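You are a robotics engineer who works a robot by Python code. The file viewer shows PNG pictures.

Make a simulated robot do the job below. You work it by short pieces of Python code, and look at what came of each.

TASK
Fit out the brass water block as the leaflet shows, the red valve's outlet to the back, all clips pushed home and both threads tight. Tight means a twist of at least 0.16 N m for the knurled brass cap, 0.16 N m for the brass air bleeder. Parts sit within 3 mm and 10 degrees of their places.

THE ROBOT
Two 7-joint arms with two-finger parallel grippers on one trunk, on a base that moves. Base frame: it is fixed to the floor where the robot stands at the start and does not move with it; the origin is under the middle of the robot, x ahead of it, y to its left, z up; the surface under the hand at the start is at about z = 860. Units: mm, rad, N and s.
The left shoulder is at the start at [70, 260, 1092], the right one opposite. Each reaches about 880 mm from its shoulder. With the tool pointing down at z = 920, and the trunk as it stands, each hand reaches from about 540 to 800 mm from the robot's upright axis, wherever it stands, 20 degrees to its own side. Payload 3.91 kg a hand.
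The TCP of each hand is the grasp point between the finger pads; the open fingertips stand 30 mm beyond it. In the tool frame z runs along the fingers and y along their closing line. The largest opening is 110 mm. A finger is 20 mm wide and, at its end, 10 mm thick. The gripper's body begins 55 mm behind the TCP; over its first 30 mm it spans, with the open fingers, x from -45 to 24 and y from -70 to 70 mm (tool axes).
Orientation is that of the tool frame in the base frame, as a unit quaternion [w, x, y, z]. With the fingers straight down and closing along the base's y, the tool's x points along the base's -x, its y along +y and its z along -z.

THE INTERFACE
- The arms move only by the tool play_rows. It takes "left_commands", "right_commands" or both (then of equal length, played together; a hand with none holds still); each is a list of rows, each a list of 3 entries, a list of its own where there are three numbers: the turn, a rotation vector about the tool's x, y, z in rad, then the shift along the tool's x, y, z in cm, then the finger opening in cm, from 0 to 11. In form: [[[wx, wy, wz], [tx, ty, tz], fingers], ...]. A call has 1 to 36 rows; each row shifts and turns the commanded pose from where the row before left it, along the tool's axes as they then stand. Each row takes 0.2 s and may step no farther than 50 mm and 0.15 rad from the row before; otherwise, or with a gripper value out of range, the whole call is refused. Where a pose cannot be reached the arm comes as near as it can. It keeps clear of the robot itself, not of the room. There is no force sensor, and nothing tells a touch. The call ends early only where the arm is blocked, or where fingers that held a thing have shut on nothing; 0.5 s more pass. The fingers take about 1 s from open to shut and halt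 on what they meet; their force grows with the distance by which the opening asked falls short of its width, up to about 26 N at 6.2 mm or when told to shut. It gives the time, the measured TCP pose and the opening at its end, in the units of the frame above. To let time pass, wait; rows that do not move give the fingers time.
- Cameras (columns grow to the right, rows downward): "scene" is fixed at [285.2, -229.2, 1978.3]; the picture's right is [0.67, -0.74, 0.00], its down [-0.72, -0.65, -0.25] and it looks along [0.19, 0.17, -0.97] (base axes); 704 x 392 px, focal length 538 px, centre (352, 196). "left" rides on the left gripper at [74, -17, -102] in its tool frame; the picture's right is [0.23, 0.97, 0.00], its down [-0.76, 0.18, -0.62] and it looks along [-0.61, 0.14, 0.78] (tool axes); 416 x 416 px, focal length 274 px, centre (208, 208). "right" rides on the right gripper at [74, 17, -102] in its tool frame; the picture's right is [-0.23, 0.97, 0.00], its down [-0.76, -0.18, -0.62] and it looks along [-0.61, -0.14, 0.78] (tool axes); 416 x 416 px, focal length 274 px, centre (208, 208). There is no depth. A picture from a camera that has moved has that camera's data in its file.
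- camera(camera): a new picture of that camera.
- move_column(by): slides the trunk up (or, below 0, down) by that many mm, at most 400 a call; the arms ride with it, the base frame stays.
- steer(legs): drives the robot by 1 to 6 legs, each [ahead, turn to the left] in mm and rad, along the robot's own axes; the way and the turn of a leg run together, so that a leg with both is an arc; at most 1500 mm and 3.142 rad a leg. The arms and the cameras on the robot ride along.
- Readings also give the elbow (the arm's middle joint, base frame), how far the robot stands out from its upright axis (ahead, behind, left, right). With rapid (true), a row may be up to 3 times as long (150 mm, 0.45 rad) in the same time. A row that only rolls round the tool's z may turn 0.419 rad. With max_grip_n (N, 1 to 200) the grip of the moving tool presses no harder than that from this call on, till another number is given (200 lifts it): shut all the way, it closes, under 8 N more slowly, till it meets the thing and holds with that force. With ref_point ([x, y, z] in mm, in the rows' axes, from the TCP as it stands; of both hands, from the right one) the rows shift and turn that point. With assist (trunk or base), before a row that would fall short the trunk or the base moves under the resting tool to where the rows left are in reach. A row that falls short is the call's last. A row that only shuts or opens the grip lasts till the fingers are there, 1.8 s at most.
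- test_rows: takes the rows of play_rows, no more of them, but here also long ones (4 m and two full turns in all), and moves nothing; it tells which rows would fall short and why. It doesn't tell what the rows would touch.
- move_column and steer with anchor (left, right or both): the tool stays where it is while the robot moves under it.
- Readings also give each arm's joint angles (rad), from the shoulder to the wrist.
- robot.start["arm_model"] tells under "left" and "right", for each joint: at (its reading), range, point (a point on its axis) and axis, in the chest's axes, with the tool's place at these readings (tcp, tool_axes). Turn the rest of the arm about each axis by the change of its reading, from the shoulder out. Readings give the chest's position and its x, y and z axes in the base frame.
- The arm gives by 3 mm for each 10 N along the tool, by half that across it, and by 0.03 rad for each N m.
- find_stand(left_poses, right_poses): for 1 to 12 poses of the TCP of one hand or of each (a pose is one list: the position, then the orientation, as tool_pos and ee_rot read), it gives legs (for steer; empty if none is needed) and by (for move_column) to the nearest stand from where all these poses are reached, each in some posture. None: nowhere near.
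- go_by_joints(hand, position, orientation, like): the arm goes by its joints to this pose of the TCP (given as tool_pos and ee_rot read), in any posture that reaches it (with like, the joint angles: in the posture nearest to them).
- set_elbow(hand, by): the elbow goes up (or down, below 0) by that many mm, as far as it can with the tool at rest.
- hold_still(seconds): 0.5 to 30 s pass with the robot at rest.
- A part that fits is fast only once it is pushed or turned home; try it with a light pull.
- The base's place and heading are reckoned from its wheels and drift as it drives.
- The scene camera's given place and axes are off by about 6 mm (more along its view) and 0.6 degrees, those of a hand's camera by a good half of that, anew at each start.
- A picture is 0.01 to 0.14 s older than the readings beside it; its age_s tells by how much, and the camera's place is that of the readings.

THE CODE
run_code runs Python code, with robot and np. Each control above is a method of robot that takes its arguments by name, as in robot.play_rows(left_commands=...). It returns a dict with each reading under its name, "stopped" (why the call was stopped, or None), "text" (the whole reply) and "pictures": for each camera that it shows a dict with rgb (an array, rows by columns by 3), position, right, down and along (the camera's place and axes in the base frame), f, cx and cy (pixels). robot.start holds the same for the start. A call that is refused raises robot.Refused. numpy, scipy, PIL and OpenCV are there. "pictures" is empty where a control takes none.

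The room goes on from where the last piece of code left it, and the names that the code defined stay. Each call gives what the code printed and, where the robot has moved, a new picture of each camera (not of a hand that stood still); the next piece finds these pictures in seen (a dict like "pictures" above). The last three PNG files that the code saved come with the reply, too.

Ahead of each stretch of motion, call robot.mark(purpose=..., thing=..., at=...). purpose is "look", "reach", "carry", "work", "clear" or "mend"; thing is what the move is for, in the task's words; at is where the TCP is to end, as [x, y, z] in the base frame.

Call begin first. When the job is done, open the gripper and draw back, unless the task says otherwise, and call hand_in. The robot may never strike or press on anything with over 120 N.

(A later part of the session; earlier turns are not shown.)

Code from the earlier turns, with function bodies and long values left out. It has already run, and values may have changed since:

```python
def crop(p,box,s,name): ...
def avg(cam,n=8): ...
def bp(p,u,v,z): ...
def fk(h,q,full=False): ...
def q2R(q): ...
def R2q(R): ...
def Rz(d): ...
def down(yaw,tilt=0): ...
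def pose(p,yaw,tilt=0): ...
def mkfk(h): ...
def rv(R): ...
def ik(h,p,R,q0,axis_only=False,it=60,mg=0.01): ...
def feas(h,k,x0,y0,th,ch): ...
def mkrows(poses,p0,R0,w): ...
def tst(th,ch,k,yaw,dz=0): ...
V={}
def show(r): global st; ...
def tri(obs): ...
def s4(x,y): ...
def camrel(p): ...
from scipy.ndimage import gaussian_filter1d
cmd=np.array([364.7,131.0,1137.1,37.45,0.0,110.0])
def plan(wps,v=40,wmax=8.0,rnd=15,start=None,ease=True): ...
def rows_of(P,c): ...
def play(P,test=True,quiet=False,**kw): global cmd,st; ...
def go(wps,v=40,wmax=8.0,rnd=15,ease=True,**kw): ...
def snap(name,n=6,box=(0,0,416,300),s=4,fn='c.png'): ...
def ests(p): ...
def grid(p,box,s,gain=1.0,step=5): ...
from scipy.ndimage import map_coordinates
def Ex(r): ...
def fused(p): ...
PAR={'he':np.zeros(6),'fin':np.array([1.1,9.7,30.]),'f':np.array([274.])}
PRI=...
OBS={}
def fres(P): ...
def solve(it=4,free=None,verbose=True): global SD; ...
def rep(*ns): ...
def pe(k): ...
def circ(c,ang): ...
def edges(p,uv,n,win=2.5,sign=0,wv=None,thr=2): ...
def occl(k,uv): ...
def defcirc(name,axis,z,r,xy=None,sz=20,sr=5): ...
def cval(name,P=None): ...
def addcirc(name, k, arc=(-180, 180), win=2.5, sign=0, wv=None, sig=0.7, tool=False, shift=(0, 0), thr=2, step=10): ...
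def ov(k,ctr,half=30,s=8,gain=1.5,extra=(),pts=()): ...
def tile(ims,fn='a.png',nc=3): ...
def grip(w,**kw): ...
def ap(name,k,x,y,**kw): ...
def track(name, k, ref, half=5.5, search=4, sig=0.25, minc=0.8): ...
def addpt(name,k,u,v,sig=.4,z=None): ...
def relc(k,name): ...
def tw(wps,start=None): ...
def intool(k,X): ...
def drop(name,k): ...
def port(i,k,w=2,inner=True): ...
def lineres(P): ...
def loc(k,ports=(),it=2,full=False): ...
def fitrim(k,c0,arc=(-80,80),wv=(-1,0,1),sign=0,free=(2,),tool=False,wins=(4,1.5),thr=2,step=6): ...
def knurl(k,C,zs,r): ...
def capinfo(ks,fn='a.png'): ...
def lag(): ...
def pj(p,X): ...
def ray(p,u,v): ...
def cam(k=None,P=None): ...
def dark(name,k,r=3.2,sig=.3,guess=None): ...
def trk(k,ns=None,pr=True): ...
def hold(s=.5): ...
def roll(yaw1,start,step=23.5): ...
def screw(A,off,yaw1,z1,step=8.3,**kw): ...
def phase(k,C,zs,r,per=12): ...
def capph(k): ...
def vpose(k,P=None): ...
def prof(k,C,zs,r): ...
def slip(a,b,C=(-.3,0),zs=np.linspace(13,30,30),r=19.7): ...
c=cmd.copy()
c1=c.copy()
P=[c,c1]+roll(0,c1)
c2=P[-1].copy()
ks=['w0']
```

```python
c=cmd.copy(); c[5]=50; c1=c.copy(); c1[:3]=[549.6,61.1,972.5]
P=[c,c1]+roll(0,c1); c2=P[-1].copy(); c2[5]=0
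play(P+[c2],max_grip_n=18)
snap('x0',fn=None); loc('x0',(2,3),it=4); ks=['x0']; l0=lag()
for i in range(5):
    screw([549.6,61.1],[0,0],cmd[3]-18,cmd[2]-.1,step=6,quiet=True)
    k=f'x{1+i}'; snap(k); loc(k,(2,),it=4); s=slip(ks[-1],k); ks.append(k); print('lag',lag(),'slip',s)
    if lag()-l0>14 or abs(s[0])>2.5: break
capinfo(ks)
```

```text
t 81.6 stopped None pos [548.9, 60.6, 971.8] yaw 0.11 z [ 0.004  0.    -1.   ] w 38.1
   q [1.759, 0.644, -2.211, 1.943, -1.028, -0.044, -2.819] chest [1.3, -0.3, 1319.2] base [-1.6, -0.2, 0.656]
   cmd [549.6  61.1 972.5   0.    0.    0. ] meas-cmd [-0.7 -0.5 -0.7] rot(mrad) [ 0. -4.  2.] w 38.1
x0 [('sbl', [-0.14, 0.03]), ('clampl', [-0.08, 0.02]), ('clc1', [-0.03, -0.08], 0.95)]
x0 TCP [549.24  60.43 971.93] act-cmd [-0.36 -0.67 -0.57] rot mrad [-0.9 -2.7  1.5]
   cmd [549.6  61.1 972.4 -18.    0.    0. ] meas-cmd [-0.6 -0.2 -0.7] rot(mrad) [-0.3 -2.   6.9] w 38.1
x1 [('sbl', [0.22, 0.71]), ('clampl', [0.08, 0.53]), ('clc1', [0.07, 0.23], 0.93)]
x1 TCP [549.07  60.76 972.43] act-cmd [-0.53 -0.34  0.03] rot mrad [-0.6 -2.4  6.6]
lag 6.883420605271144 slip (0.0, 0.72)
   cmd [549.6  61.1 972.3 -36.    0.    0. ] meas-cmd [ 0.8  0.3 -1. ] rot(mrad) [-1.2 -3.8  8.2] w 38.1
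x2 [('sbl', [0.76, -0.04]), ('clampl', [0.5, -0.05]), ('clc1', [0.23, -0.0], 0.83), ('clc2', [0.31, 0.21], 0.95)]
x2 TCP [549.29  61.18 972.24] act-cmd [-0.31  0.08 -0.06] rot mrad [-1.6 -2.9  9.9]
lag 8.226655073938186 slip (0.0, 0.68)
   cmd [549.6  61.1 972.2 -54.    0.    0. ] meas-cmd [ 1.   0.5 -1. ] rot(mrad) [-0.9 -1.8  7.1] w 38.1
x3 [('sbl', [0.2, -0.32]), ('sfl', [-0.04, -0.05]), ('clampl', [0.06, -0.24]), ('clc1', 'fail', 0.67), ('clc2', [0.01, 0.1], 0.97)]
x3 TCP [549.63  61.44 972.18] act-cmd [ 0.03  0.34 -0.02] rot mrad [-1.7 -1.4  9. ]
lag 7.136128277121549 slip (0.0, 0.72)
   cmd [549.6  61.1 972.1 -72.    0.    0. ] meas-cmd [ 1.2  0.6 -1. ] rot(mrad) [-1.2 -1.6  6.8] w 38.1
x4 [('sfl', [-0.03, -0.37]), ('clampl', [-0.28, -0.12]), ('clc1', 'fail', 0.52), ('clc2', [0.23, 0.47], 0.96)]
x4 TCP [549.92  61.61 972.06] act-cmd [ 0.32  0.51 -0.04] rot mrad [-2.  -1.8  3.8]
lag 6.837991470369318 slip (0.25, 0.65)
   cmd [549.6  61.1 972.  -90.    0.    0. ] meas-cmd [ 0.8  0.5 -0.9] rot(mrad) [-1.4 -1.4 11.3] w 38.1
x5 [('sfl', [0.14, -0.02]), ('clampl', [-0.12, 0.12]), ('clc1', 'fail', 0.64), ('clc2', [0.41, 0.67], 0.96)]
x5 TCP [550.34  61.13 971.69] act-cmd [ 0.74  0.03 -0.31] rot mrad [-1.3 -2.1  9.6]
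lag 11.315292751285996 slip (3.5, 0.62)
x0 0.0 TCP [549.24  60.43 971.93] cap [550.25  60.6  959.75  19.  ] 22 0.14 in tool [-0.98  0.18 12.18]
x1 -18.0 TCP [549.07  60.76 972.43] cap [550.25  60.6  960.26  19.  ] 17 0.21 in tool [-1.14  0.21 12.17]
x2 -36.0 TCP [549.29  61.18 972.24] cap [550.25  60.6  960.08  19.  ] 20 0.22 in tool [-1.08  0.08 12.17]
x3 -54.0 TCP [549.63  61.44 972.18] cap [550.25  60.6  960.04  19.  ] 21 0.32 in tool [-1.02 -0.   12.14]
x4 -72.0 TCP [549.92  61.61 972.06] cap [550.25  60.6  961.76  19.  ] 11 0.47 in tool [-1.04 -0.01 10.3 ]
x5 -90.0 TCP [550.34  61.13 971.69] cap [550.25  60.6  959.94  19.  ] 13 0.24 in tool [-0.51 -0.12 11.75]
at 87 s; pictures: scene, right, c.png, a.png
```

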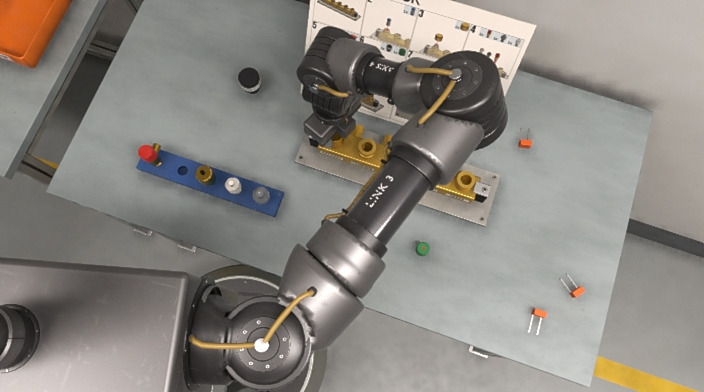

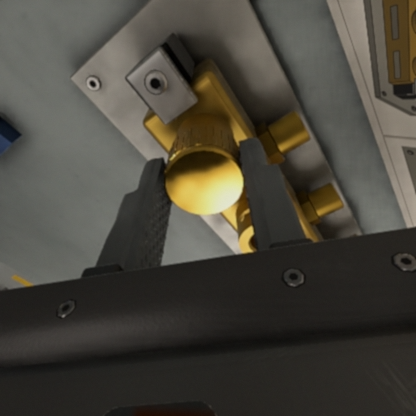

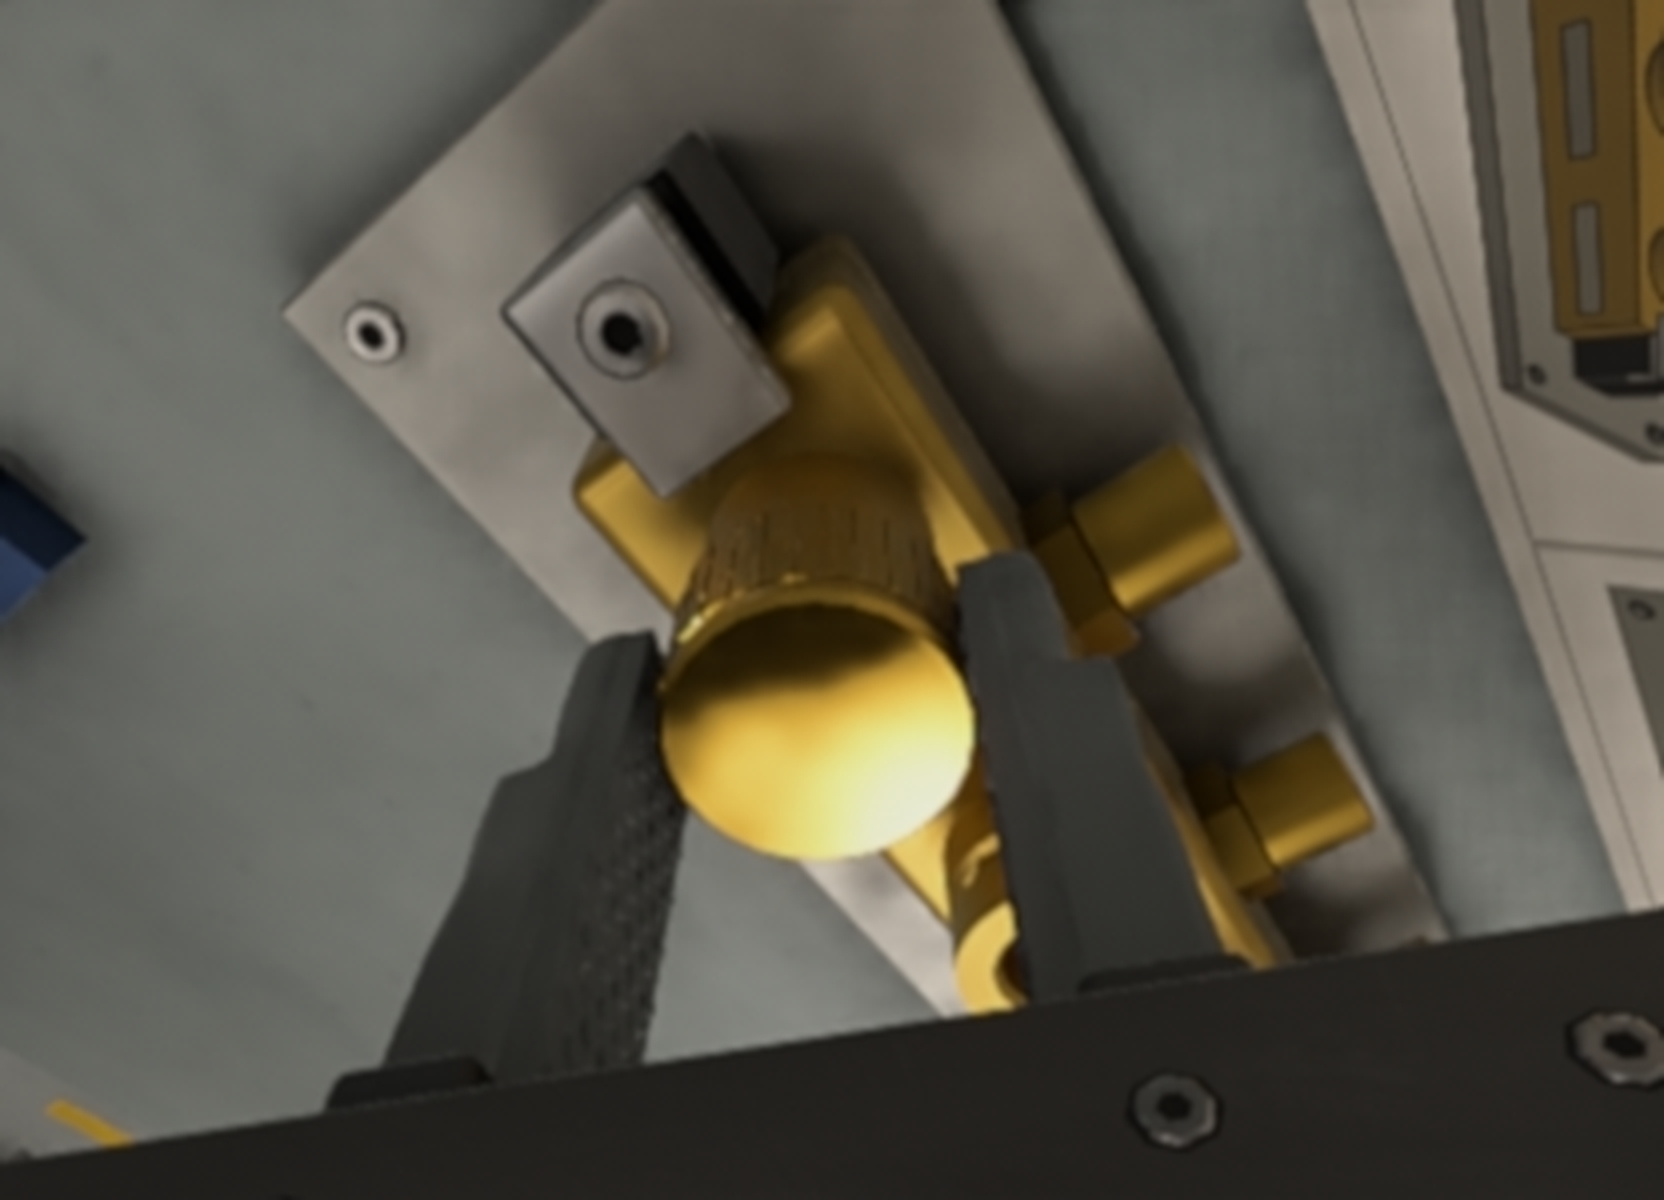

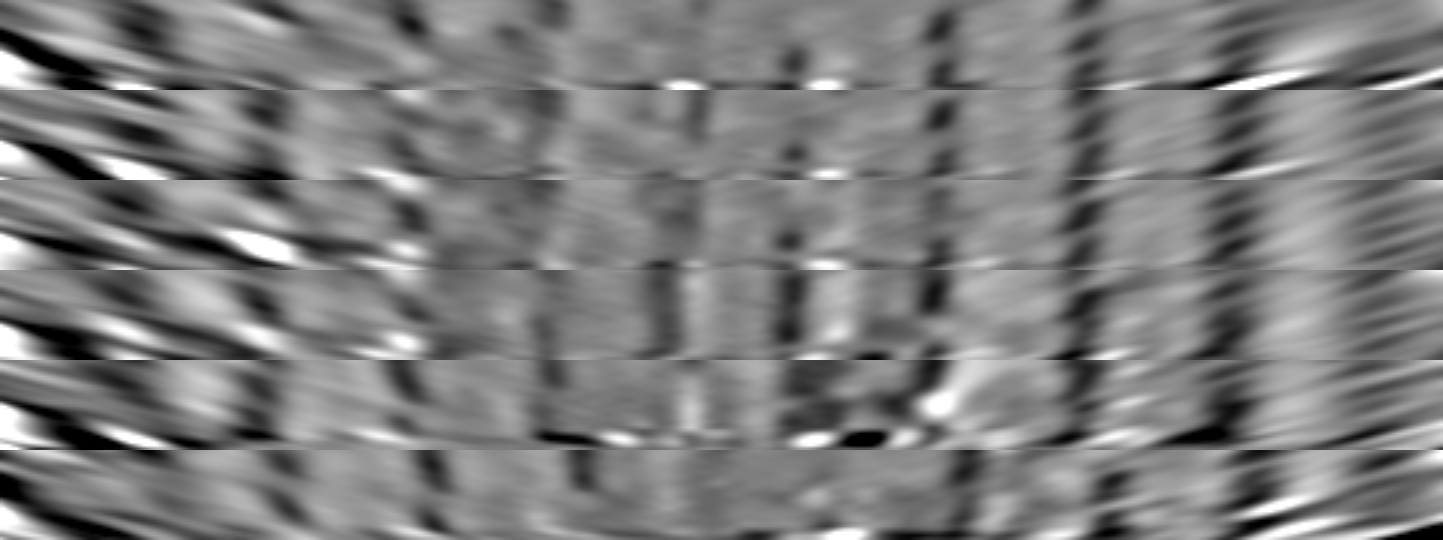

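```python
screw([549.6,61.1],[0,0],cmd[3]-17,cmd[2],step=4.3,quiet=True,max_grip_n=26)
snap('x6'); loc('x6',(2,),it=4); ks.append('x6'); print('lag',lag(),'slip',slip('x5','x6',zs=np.linspace(16,33,30)))
capinfo(ks[-3:]); pe('x0'); pe('x5'); pe('x6')
```

```text
cmd [ 549.6   61.1  972.  -107.     0.     0. ] meas-cmd [ 0.8  0.1 -1. ] rot(mrad) [-1.6 -1.2 12.9] w 38.4
x6 [('sfl', [-0.23, 0.06]), ('clampl', [-0.47, 0.31]), ('clc1', 'fail', 0.8), ('clc2', [-0.4, 0.54], 0.91)]
x6 TCP [550.31  60.46 970.97] act-cmd [ 0.71 -0.64 -1.03] rot mrad [-1.6 -0.4 11.2]
lag 12.911859326731978 slip (-1.75, 0.67)
x4 -72.0 TCP [549.92  61.61 972.06] cap [550.25  60.6  961.76  19.  ] 11 0.47 in tool [-1.04 -0.01 10.3 ]
x5 -90.0 TCP [550.34  61.13 971.69] cap [550.25  60.6  959.94  19.  ] 13 0.24 in tool [-0.51 -0.12 11.75]
x6 -107.0 TCP [550.31  60.46 970.97] cap [550.25  60.6  958.99  19.  ] 20 0.12 in tool [ 0.14 -0.11 11.98]
    [-0.7 -0.5 -0.7] [ 0. -4.  2.]
    [ 0.948  0.19  -1.491] [-2.358 -0.927  3.111]
    [-1.046 -1.313 -0.394] [-0.132 -3.077  0.576]
    [ 0.8  0.5 -0.9] [-1.414 -1.414 11.315]
    [ 1.75   0.952 -0.392] [-0.63  -2.305 10.989]
    [-0.452 -0.961 -1.881] [-2.156 -2.168 10.128]
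    [ 0.8  0.1 -1. ] [-1.608 -1.19  12.912]
    [ 0.45  -0.037 -0.612] [-0.768  0.998 11.151]
    [-0.254 -0.978 -1.871] [-3.468 -1.555 12.639]
at 88 s; pictures: scene, right, c.png, a.png
```

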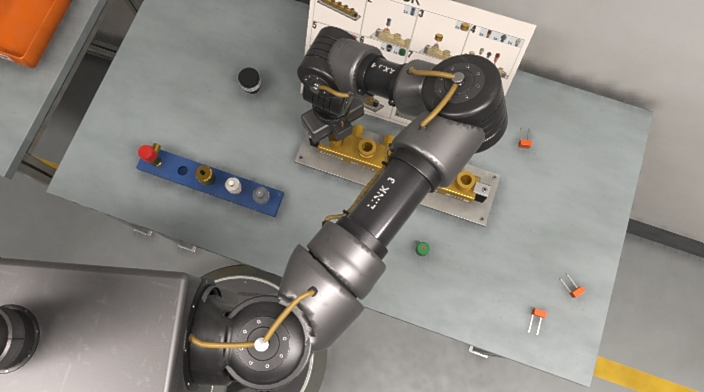

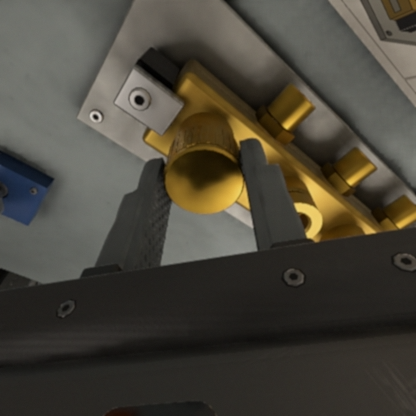

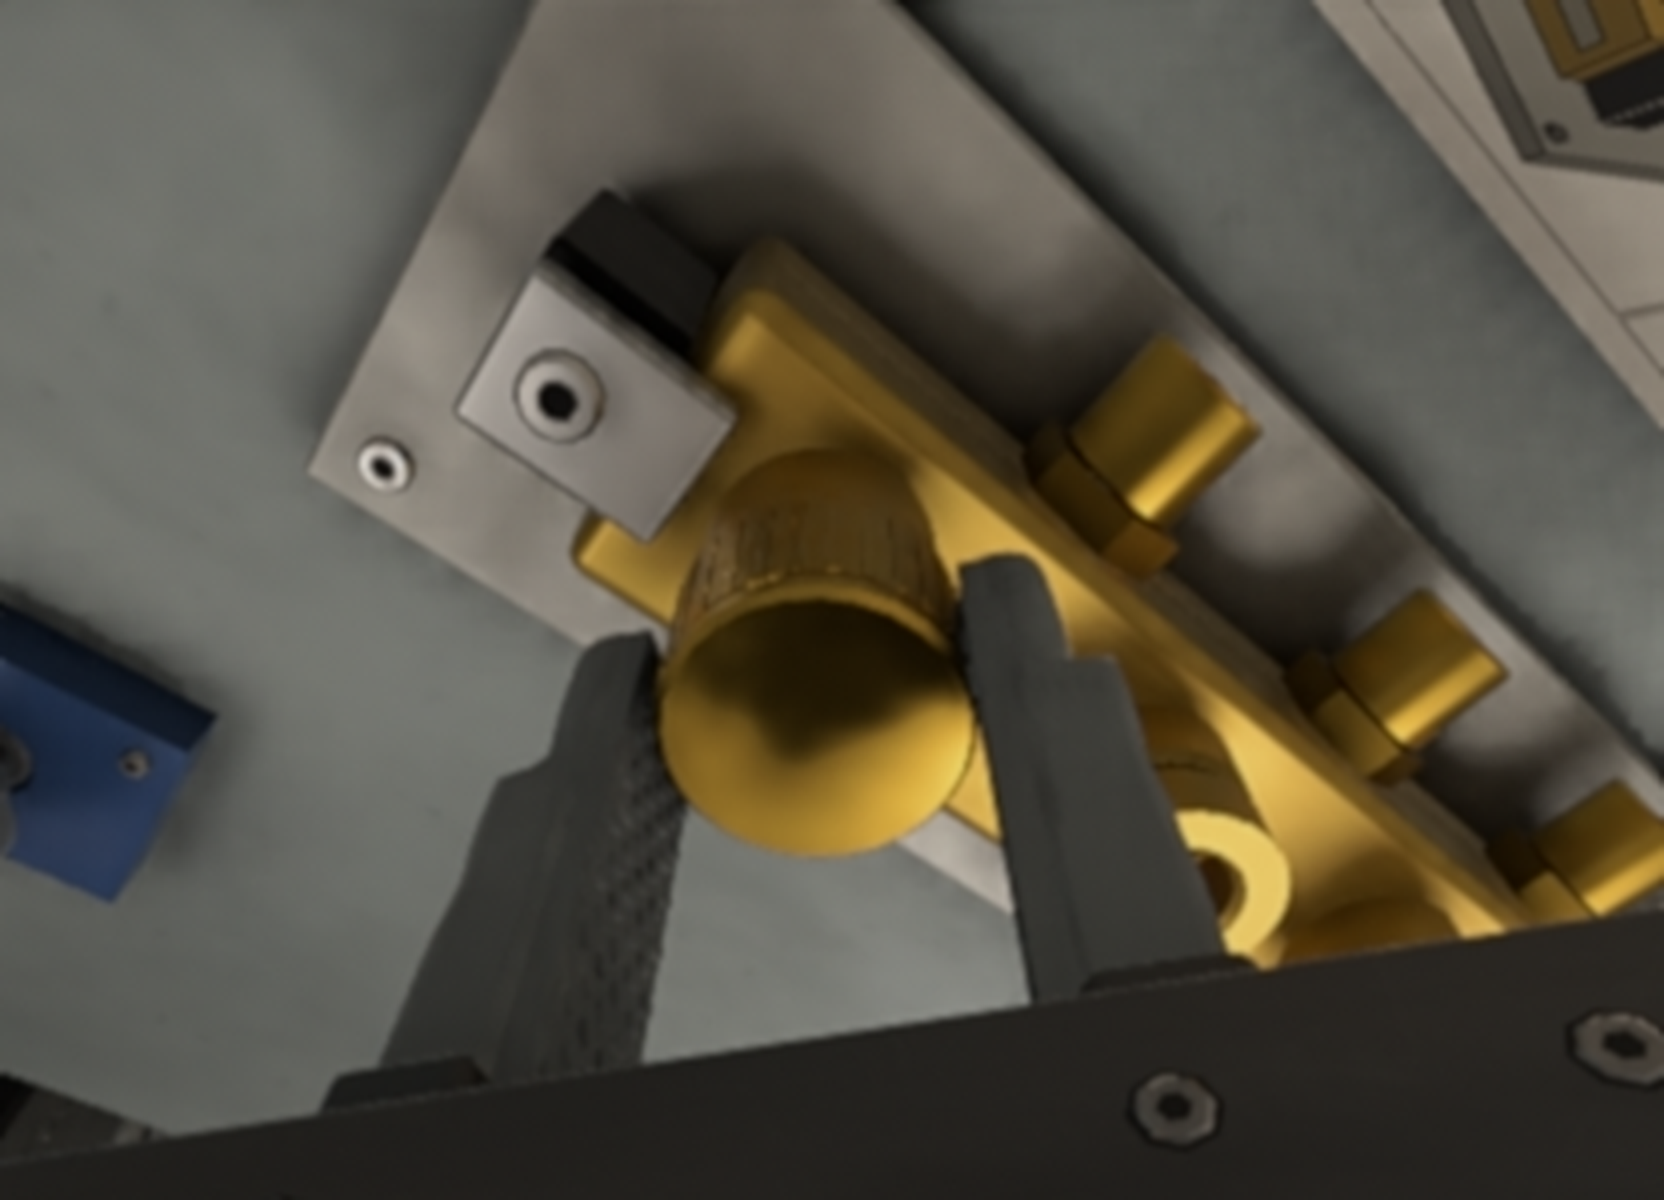

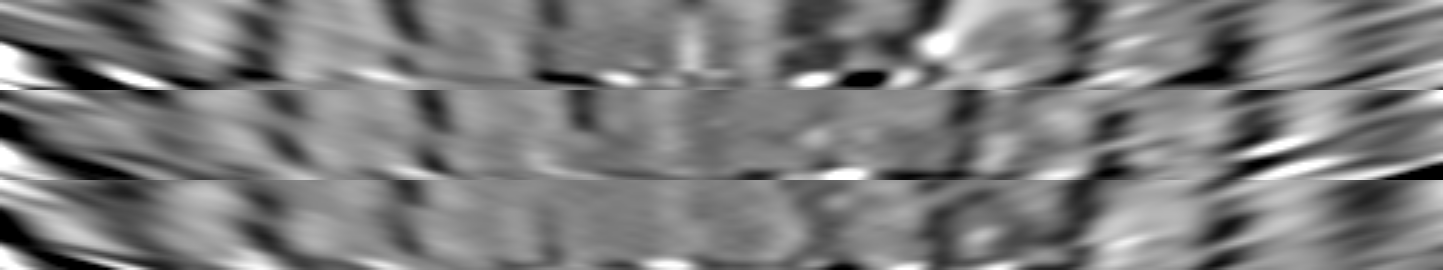

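```python
screw([549.6,61.1],[0,0],cmd[3]-5,cmd[2],step=2.5,quiet=True)
snap('x7',fn=None); loc('x7',(2,),it=4); ks.append('x7'); print('lag',lag(),'slip',slip('x6','x7',zs=np.linspace(16,33,30)))
capinfo(ks[-4:]); pe('x7')
```

```text
cmd [ 549.6   61.1  972.  -112.     0.     0. ] meas-cmd [ 1.1  0.8 -1.1] rot(mrad) [-3.3 -2.2 18.6] w 38.6
x7 [('sfl', [-0.61, -0.13]), ('clampl', [-0.72, 0.01]), ('clc1', [-1.05, 0.31], 0.87), ('clc2', [-0.89, -0.01], 0.95)]
x7 TCP [550.62  61.2  971.29] act-cmd [ 1.02  0.1  -0.71] rot mrad [-2.9 -0.7 19.7]
lag 18.574626583409994 slip (3.25, 0.78)
x4 -72.0 TCP [549.92  61.61 972.06] cap [550.25  60.6  961.76  19.  ] 11 0.47 in tool [-1.04 -0.01 10.3 ]
x5 -90.0 TCP [550.34  61.13 971.69] cap [550.25  60.6  959.94  19.  ] 13 0.24 in tool [-0.51 -0.12 11.75]
x6 -107.0 TCP [550.31  60.46 970.97] cap [550.25  60.6  958.99  19.  ] 20 0.12 in tool [ 0.14 -0.11 11.98]
x7 -112.0 TCP [550.62  61.2  971.29] cap [550.25  60.6  959.24  19.  ] 22 0.22 in tool [-0.66 -0.15 12.05]
    [ 1.1  0.8 -1.1] [-3.315 -2.236 18.575]
    [-0.02   0.047 -1.177] [-3.903 -0.525 20.618]
    [-0.254 -0.393 -0.311] [-2.433  0.12  19.965]
at 89 s; pictures: scene, right, a.png
```

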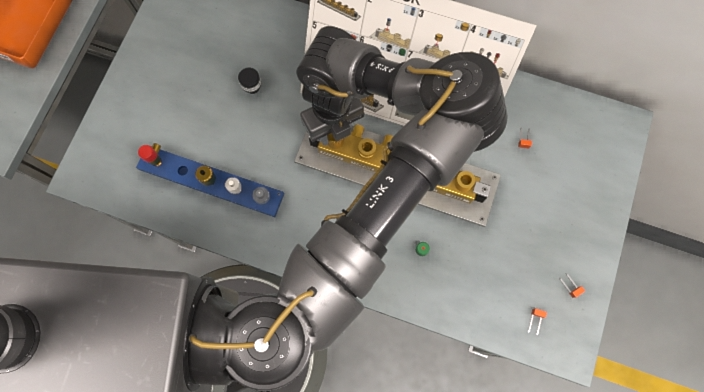

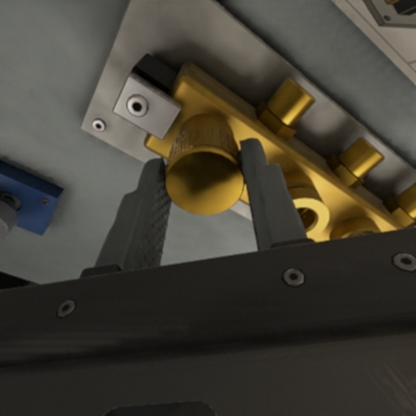

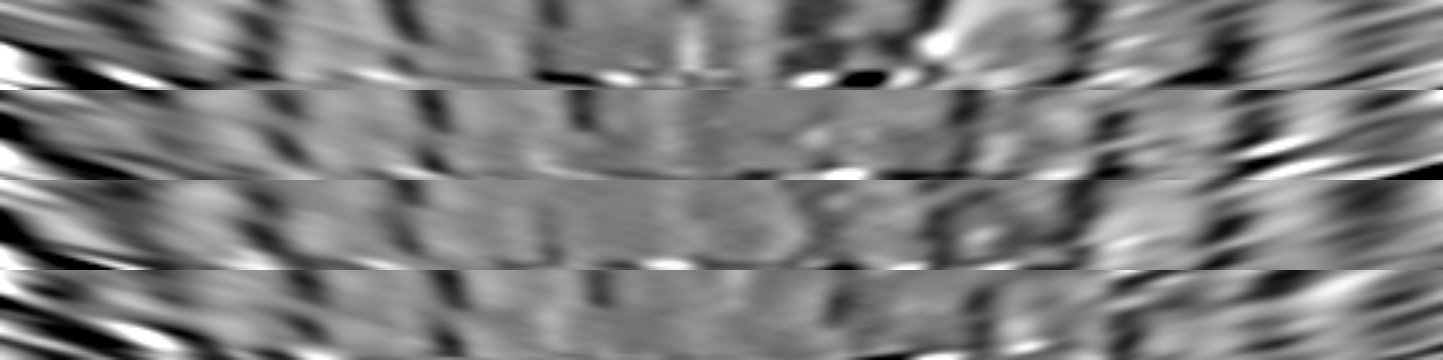

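```python
robot.mark(purpose='clear',thing='knurled brass cap',at=[550,61,1010])
grip(52)
robot.mark(purpose='reach',thing='white turbine insert',at=[338,154,927])
go([(None,None,1015,-108,0,54),(338,154.5,985,-67.4,0,54)],rnd=12)
snap('t1'); pe('t1')
rep('whitetip','greytip','bleedtip')
```

```text
cmd [ 549.6   61.1  972.  -112.     0.    52. ] meas-cmd [ 1.3  0.9 -1.3] rot(mrad) [-1.1  1.7  9.7] w 52.6
t 91.7 stopped None pos [339.6, 153.8, 985.2] yaw -67.16 z [-0.002  0.001 -1.   ] w 52.6
   q [1.644, 0.141, -1.96, 2.192, -1.216, -0.159, -0.876] chest [0.5, 1.8, 1319.0] base [-1.7, -0.2, 0.656]
   cmd [338.  154.5 985.  -67.4   0.   54. ] meas-cmd [ 1.6 -0.7  0.2] rot(mrad) [1.1 1.7 4.2] w 52.6
    [ 1.6 -0.7  0.2] [1.11  1.664 4.23 ]
    [ 0.433  0.445 -0.417] [1.233 1.989 3.702]
    [-0.408 -1.055 -0.228] [ 2.898 -0.321  4.01 ]
whitetip [337.43 154.26 925.15] +- [0.]
greytip [361.14  97.29 924.46] +- [0.]
bleedtip [313.77 211.1  931.63] +- [0.]
at 92 s; pictures: scene, right, c.png
```

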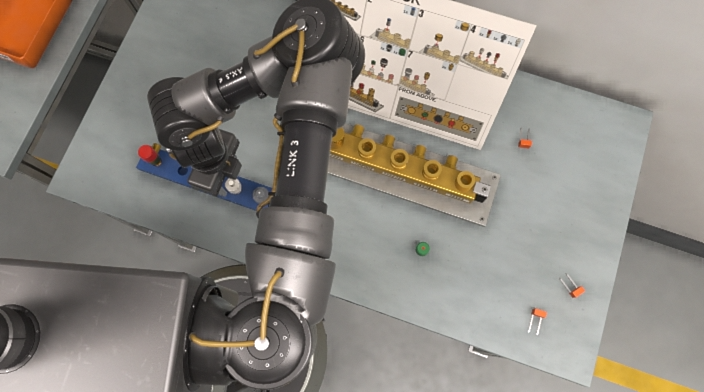

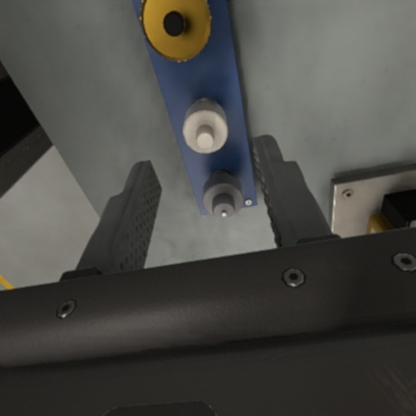

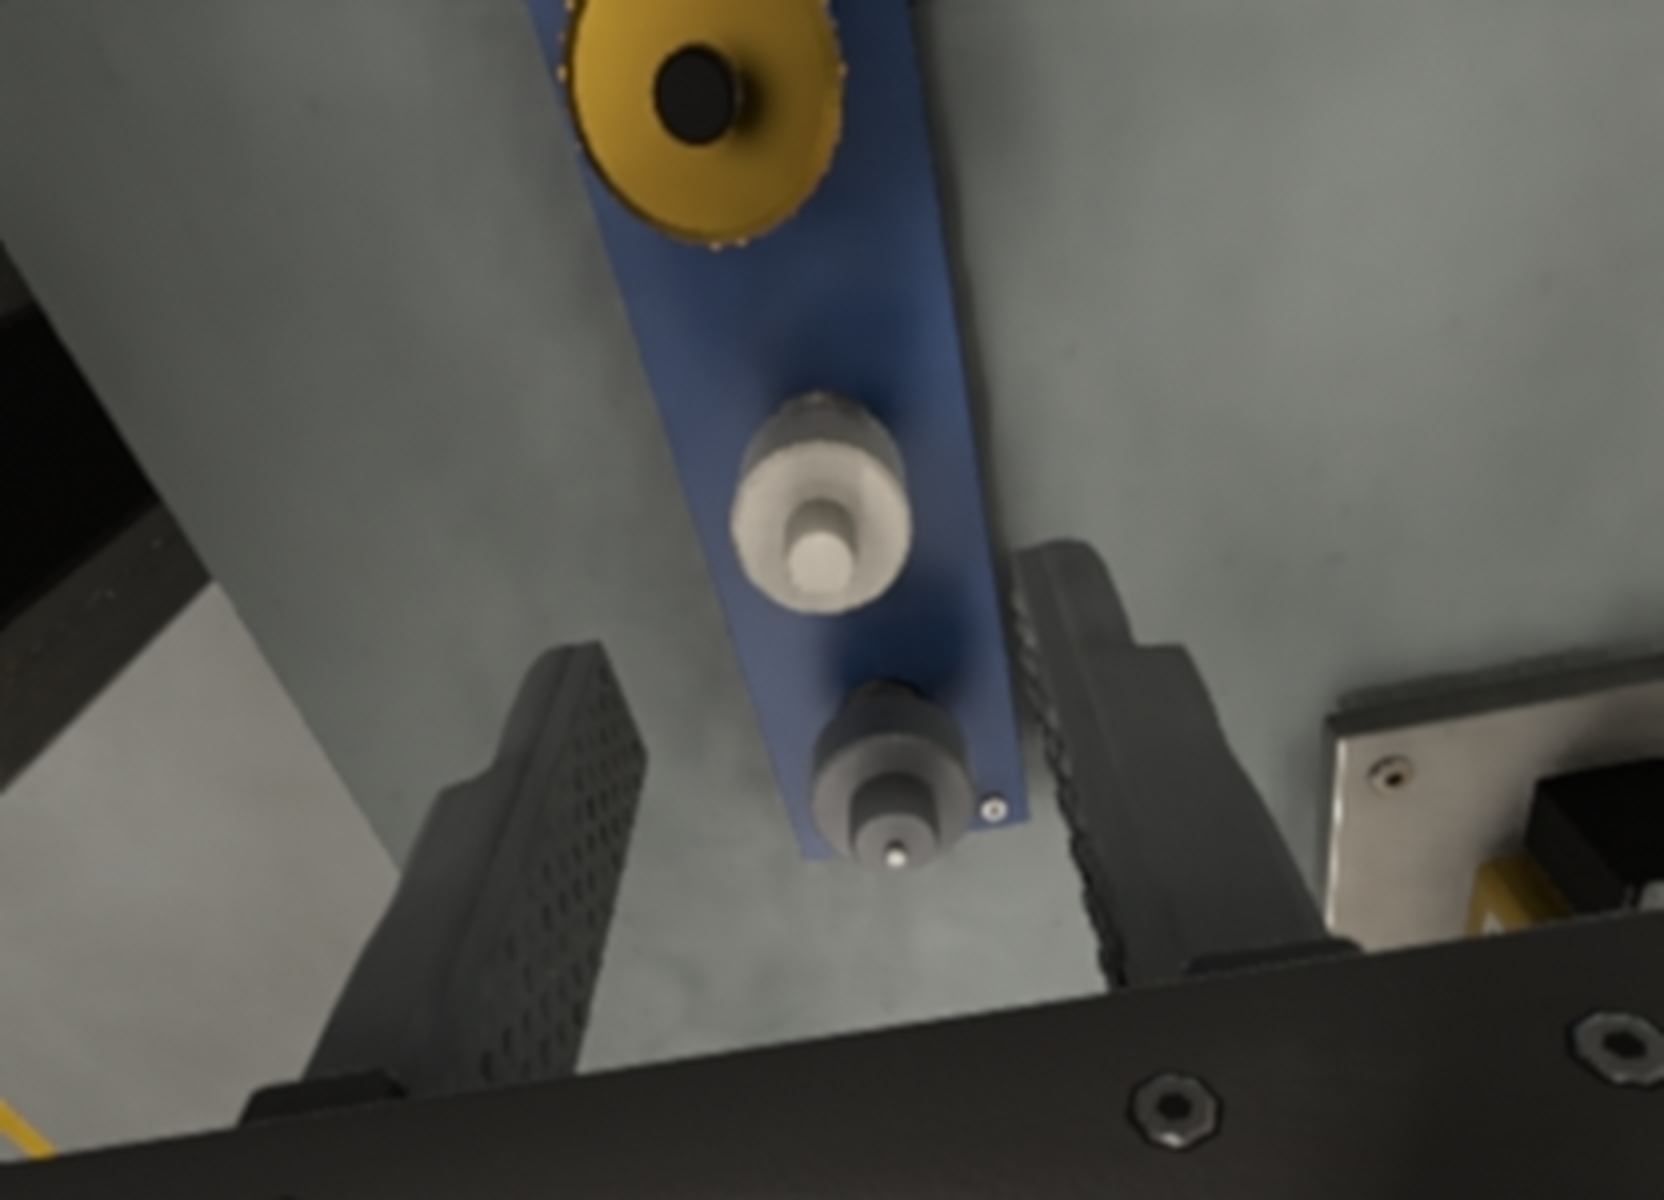

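```python
def dropview(k):
    for key in [q for q in OBS if isinstance(q,tuple) and q[1]==k]: OBS.pop(key)
for k in ['v22','v27','v28','v29','w2','w3','w4','w5','w6','w7','x1','x2','x4','x6']: dropview(k)
PRI['v26']=(np.zeros(6),np.array([.7,.7,.7,1.5,1.5,8]))
ap('whitetip','t1',821,563); ap('greytip','t1',896,857); ap('bleedtip','t1',696,94); ap('trayscrew','t1',993,809,sig=.5); ap('traycorner','t1',1029,819,sig=.6); ap('sfl','t1',1393,778,sig=.6)
solve(2)
defcirc('wtop','wax',911,15,PAR['whitetip'][:2]); defcirc('wbot','wax',889,15)
defcirc('gtop','gax',909,17,PAR['greytip'][:2]); defcirc('gbot','gax',889,17); defcirc('gboss','gax',921,8)
defcirc('btip','bax',931,5,PAR['bleedtip'][:2]); defcirc('btop','bax',922,17)
for a,b in[('wax','whitetip'),('gax','greytip'),('bax','bleedtip')]: OBS['co'+a]=([a,b],(lambda a,b:lambda P:(P[a]-P[b][:2])/.3)(a,b))
for a,b in[('wtop','wbot'),('gtop','gbot')]: OBS['r'+a]=([a,b],(lambda a,b:lambda P:np.array([(P[a][1]-P[b][1])/.1]))(a,b))
for w in(3,2,1.5):
    addcirc('wtop','t1',win=w,sign=-1); addcirc('wtop','v2',win=w,sign=-1); addcirc('wtop','v1',(-90,90),win=w,sign=-1); addcirc('wtop','v6',win=w,sign=-1)
    addcirc('wbot','t1',(110,160,200,250),win=w,wv=(-1,0,1))
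    addcirc('gtop','t1',(40,100,260,320),win=w,wv=(-1,0,1)); addcirc('gtop','v6',(-90,90),win=w); addcirc('gtop','v1',(-90,90),win=w)
    addcirc('gbot','t1',(110,150,210,250),win=w,wv=(-1,0,1)); addcirc('gboss','t1',(100,260),win=w,sign=-1); addcirc('gboss','v6',(100,260),win=w,sign=-1)
    addcirc('btip','t1',win=w,sign=1); addcirc('btop','t1',(-100,100),win=w,wv=(-1,0,1)); addcirc('btop','v2',(-90,90),win=w,wv=(-1,0,1)); addcirc('btop','v1',(-90,90),win=w,wv=(-1,0,1))
    OBS['bz']=(['btip','bleedtip'],lambda P:np.array([(P['btip'][0]-P['bleedtip'][2])/.5]))
    solve(2)
rep('he','f','wax','whitetip','wtop','wbot','gax','greytip','gtop','gbot','gboss','bax','btip','btop','trayscrew','traycorner','P1','P2','pout','t1')
print(vpose('t1')[0]-cmd[:3],intool('t1',cval('wtop')))
tile([ov(k,cval(n)[:3],32,6,1.3) for n,k in[('wtop','t1'),('wtop','v2'),('wtop','v1'),('gtop','t1'),('gtop','v6'),('gtop','v1'),('btop','t1'),('btop','v2')]],nc=4)
```

```text
worst [(('trayscrew', 'v26'), 1.95), (('bleedtip', 't1'), 1.29), (('clc2', 'x5'), 1.12), (('sbl', 'v1'), 1.04), (('sbl', 'v26'), 1.04)]
worst [(('trayscrew', 'v26'), 1.87), (('bleedtip', 'v1'), 1.31), (('btop', 't1'), 1.3), (('clampl', 'v1'), 1.15), (('sbl', 'v1'), 1.13)]
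worst [(('trayscrew', 'v26'), 1.87), (('bleedtip', 'v1'), 1.6), (('btop', 't1'), 1.18), (('clampl', 'v1'), 1.17), (('sbl', 'v1'), 1.15)]
worst [(('trayscrew', 'v26'), 1.87), (('bleedtip', 'v1'), 1.6), (('clampl', 'v1'), 1.17), (('sbl', 'v1'), 1.14), (('btop', 't1'), 1.11)]
he [-3.04  1.67  3.37  3.37  0.19  0.57] +- [0.34 0.19 0.66 0.84 1.35 1.12]
f [273.94   0.1 ] +- [0.68 0.21]
wax [337.77 154.31] +- [0.33 0.34]
whitetip [337.72 154.1  925.01] +- [0.36 0.38 0.89]
wtop [913.97  14.63] +- [0.8  0.08]
wbot [891.02  14.59] +- [1.26 0.13]
gax [361.59  97.24] +- [0.32 0.36]
greytip [361.42  97.14 924.15] +- [0.34 0.39 0.84]
gtop [908.07  16.63] +- [0.99 0.17]
gbot [892.3   16.61] +- [1.09 0.19]
gboss [920.56   7.62] +- [0.88 0.2 ]
bax [313.96 211.47] +- [0.35 0.35]
btip [932.15   4.86] +- [1.01 0.06]
btop [922.56  16.68] +- [0.91 0.16]
trayscrew [390.67  79.   878.72] +- [0.36 0.34 0.76]
traycorner [400.77  75.   875.42] +- [0.49 0.56 1.18]
P1 [550.17  60.64] +- [0.21 0.2 ]
P2 [576.92  -4.08] +- [0.21 0.21]
pout [942.22  18.1 ] +- [0.59 0.04]
t1 [-0.38 -0.2   0.2   0.41  0.93  0.76] +- [0.32 0.33 0.43 1.44 1.4  1.5 ]
[ 0.066 -0.701  0.043] [ 0.383  0.003 71.072]
at 92 s; pictures: a.png
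```

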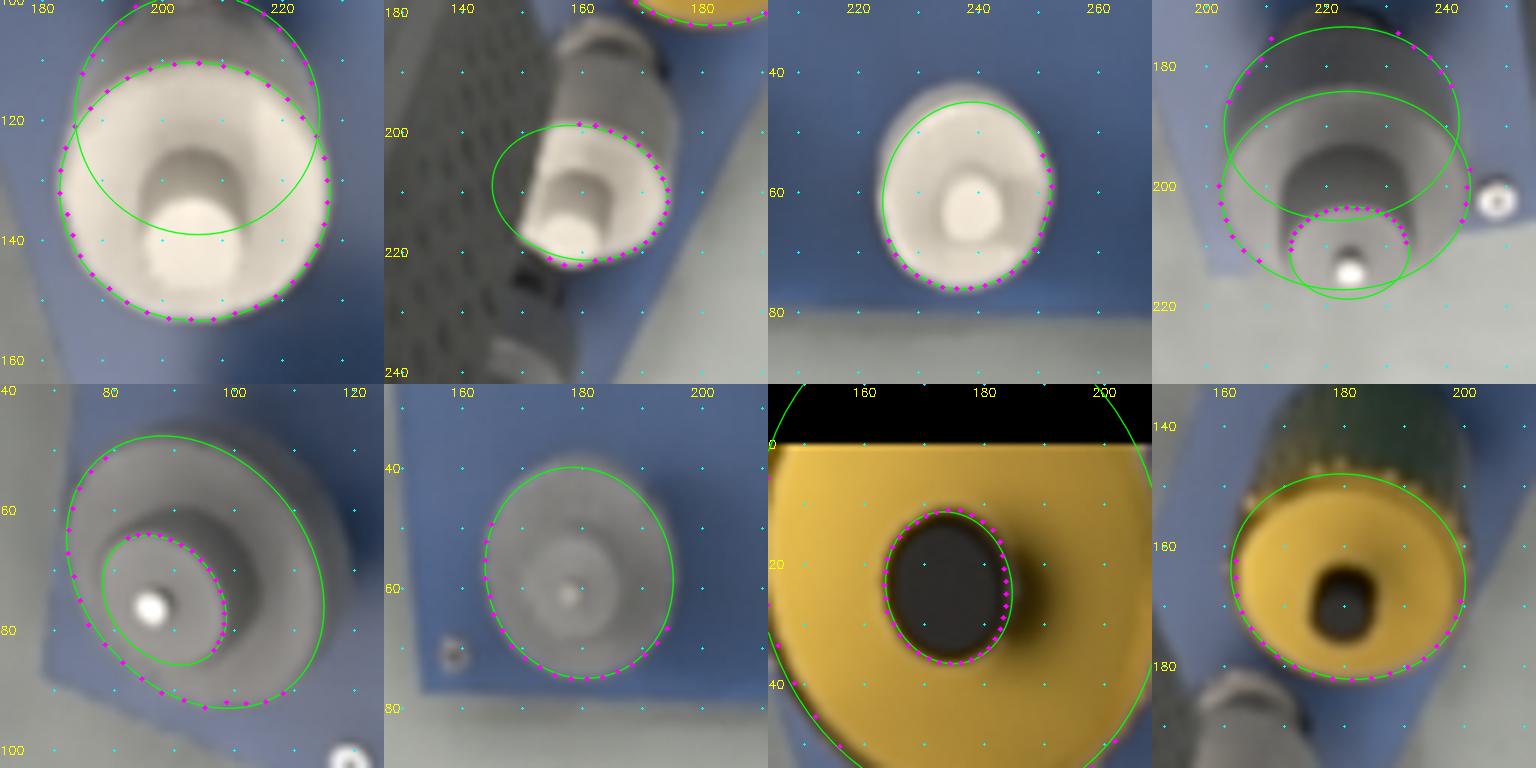

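```python
drop('btip','t1'); drop('wtop','v2'); OBS.pop('bz')
go([(337.7,154.8,926.5,-67.55,0,42)],v=25)
snap('t2')
def loc2(k,fns,fr=()):
    vpose(k)
    for w in(4,2,1.5):
        for f in fns: f(w)
        solve(3,free=[k,*fr],verbose=False)
    t,R=vpose(k); c=V[k]['cmd']; print(k,'TCP',t.round(2),'act-cmd',(t-c[:3]).round(2),'rot mrad',(1000*rv(R@down(c[3],c[4]).T)).round(1))
loc2('t2',[lambda w:addcirc('wtop','t2',win=w,sign=-1),lambda w:addcirc('btop','t2',(-100,100),win=w,wv=(-1,0,1))])
print(intool('t2',cval('wtop')))
tile([ov('t2',cval('wtop')[:3],50,7,1.3)])
```

```text
t 92.9 stopped None pos [337.9, 153.0, 925.7] yaw -67.16 z [-0.001 -0.002 -1.   ] w 43.5
   q [1.527, 0.129, -2.047, 2.087, -1.162, -0.267, -0.97] chest [0.0, -0.1, 1318.4] base [-1.6, -0.2, 0.656]
   cmd [337.7  154.8  926.5  -67.55   0.    42.  ] meas-cmd [ 0.2 -1.8 -0.8] rot(mrad) [-1.7  1.1  6.8] w 43.5
t2 TCP [337.87 153.7  928.05] act-cmd [ 0.17 -1.1   1.55] rot mrad [-0.1  2.4  8.7]
[ 0.587  0.178 14.078]
at 93 s; pictures: scene, right, c.png, a.png
```

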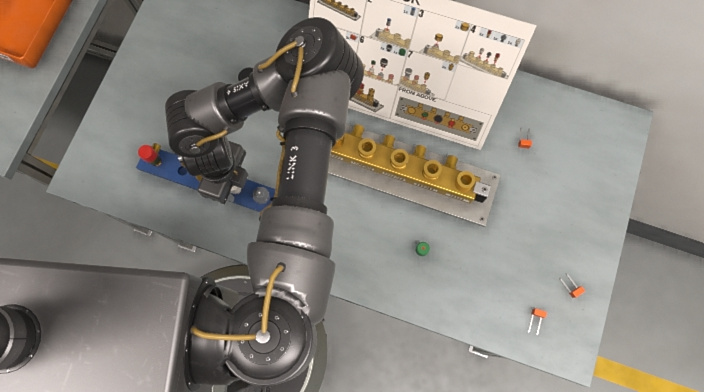

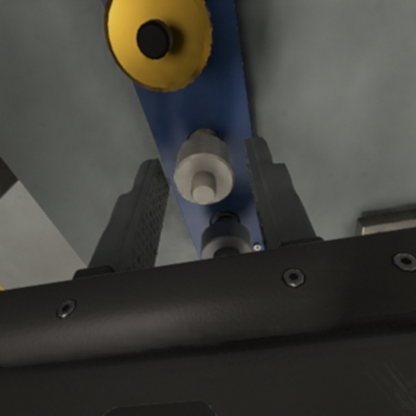

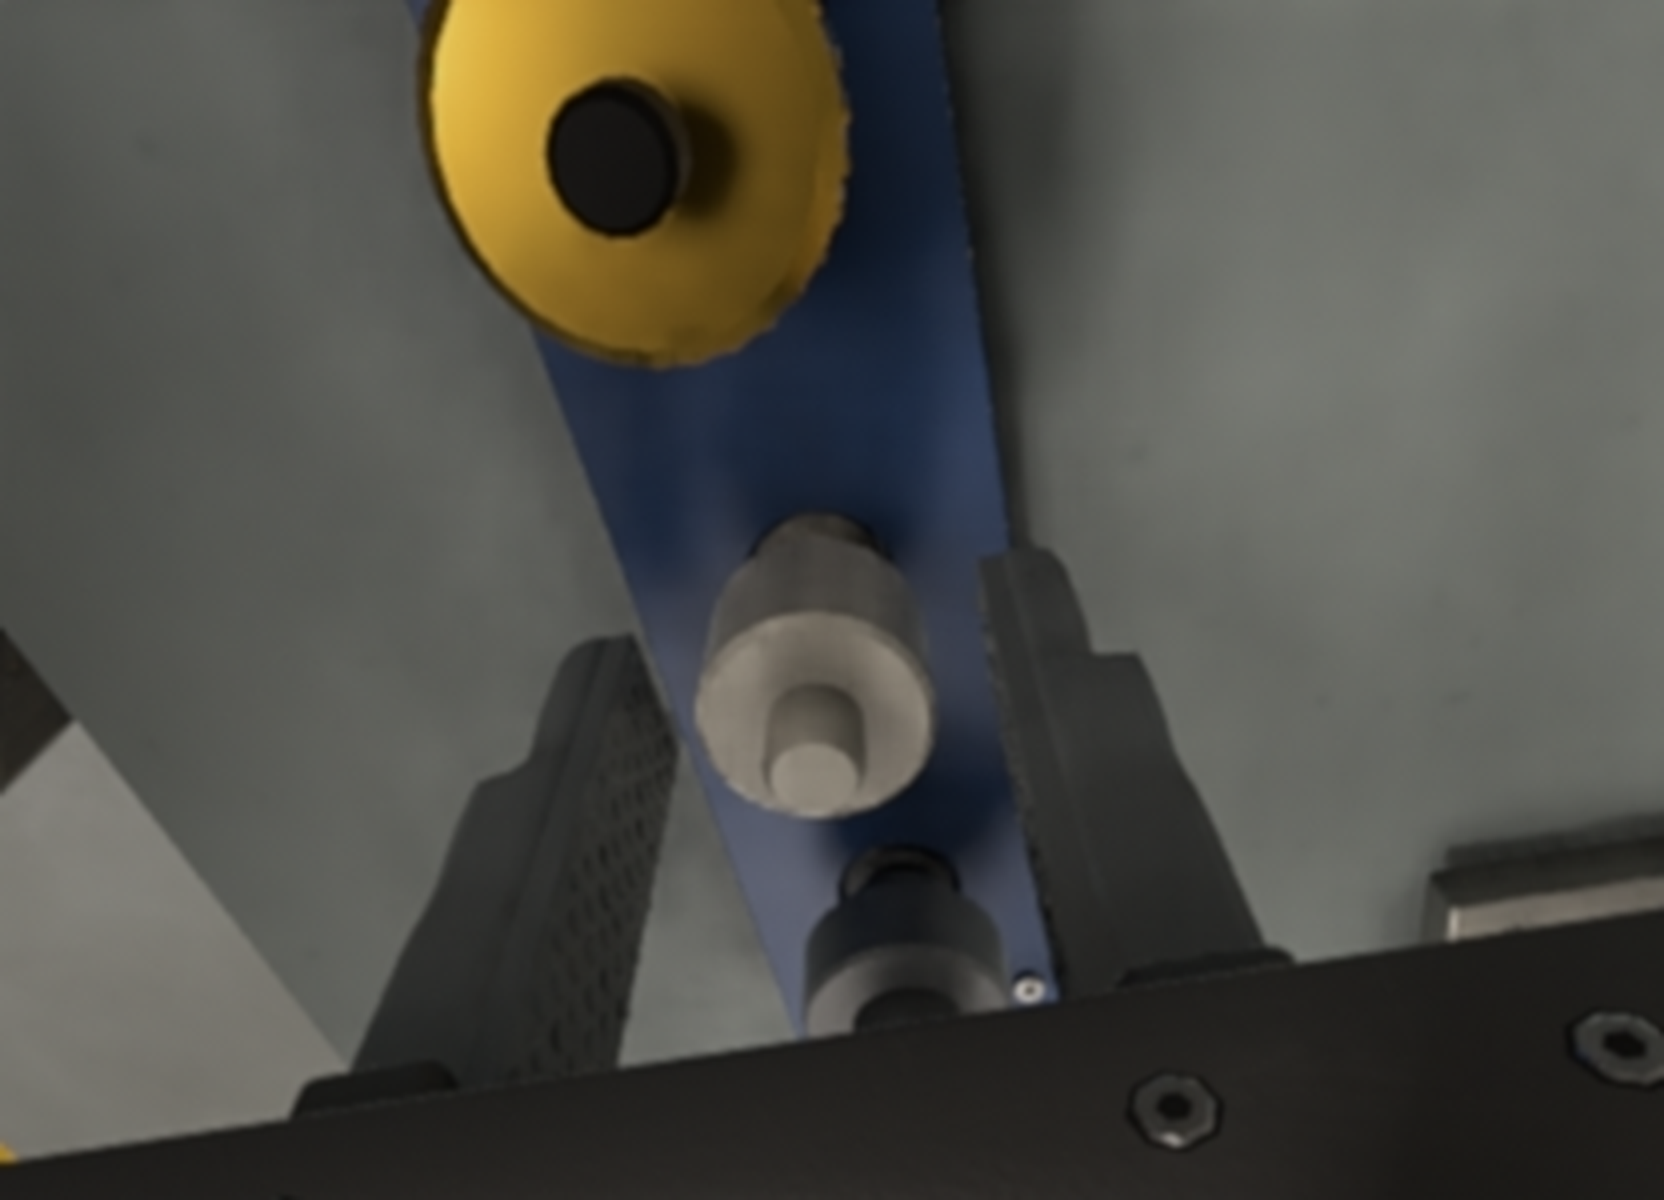

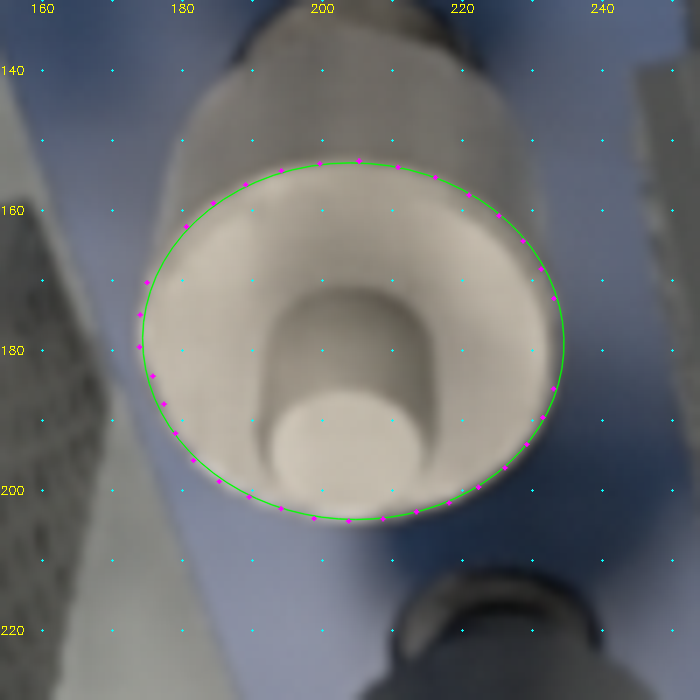

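```python
def go(wps,v=40,wmax=8.0,rnd=15,ease=True,settle=True,pre=(),**kw):
    P=list(pre)+list(plan(wps,v,wmax,rnd,ease=ease,start=pre[-1] if len(pre) else None))
    return play(P+([P[-1]] if settle else []),**kw)
PRI['t2']=(np.zeros(6),np.array([.7,.7,2,1.5,1.5,2]))
grip(0,max_grip_n=26); snap('t3',fn=None)
assert 25<st['right_width']<32
robot.mark(purpose='carry',thing='white turbine insert',at=[577,-4,978])
go([(None,None,1005),(450,70,1045),(576.7,-3.3,1040)],rnd=12)
snap('t4')
loc2('t3',[lambda w:addcirc('btop','t3',(-100,100),win=w,wv=(-1,0,1))])
loc('t4',(2,3),it=4)
tile([grid(V[k],(160,105,250,215),6,1.4,10) for k in('t2','t3','t4')])
```

```text
cmd [337.7  154.8  926.5  -67.55   0.     0.  ] meas-cmd [ 0.4 -1.3 -1. ] rot(mrad) [-1.7  1.1  6.8] w 27.9
t 96.4 stopped None pos [576.4, -3.6, 1039.9] yaw -67.16 z [-0.001 -0.002 -1.   ] w 27.9
   q [1.85, 0.892, -2.049, 2.037, -1.262, 0.044, -1.775] chest [0.2, 0.3, 1317.5] base [-1.7, -0.2, 0.656]
   cmd [ 576.7    -3.3  1040.    -67.55    0.      0.  ] meas-cmd [-0.3 -0.3 -0.1] rot(mrad) [-1.7  1.1  6.8] w 27.9
t3 TCP [336.84 153.45 927.67] act-cmd [-0.86 -1.35  1.17] rot mrad [-0.   2.1  6.3]
t4 []
t4 TCP [ 576.44   -4.45 1039.89] act-cmd [-0.26 -1.15 -0.11] rot mrad [-0.3  2.4  7.4]
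at 96 s; pictures: scene, right, c.png, a.png
```

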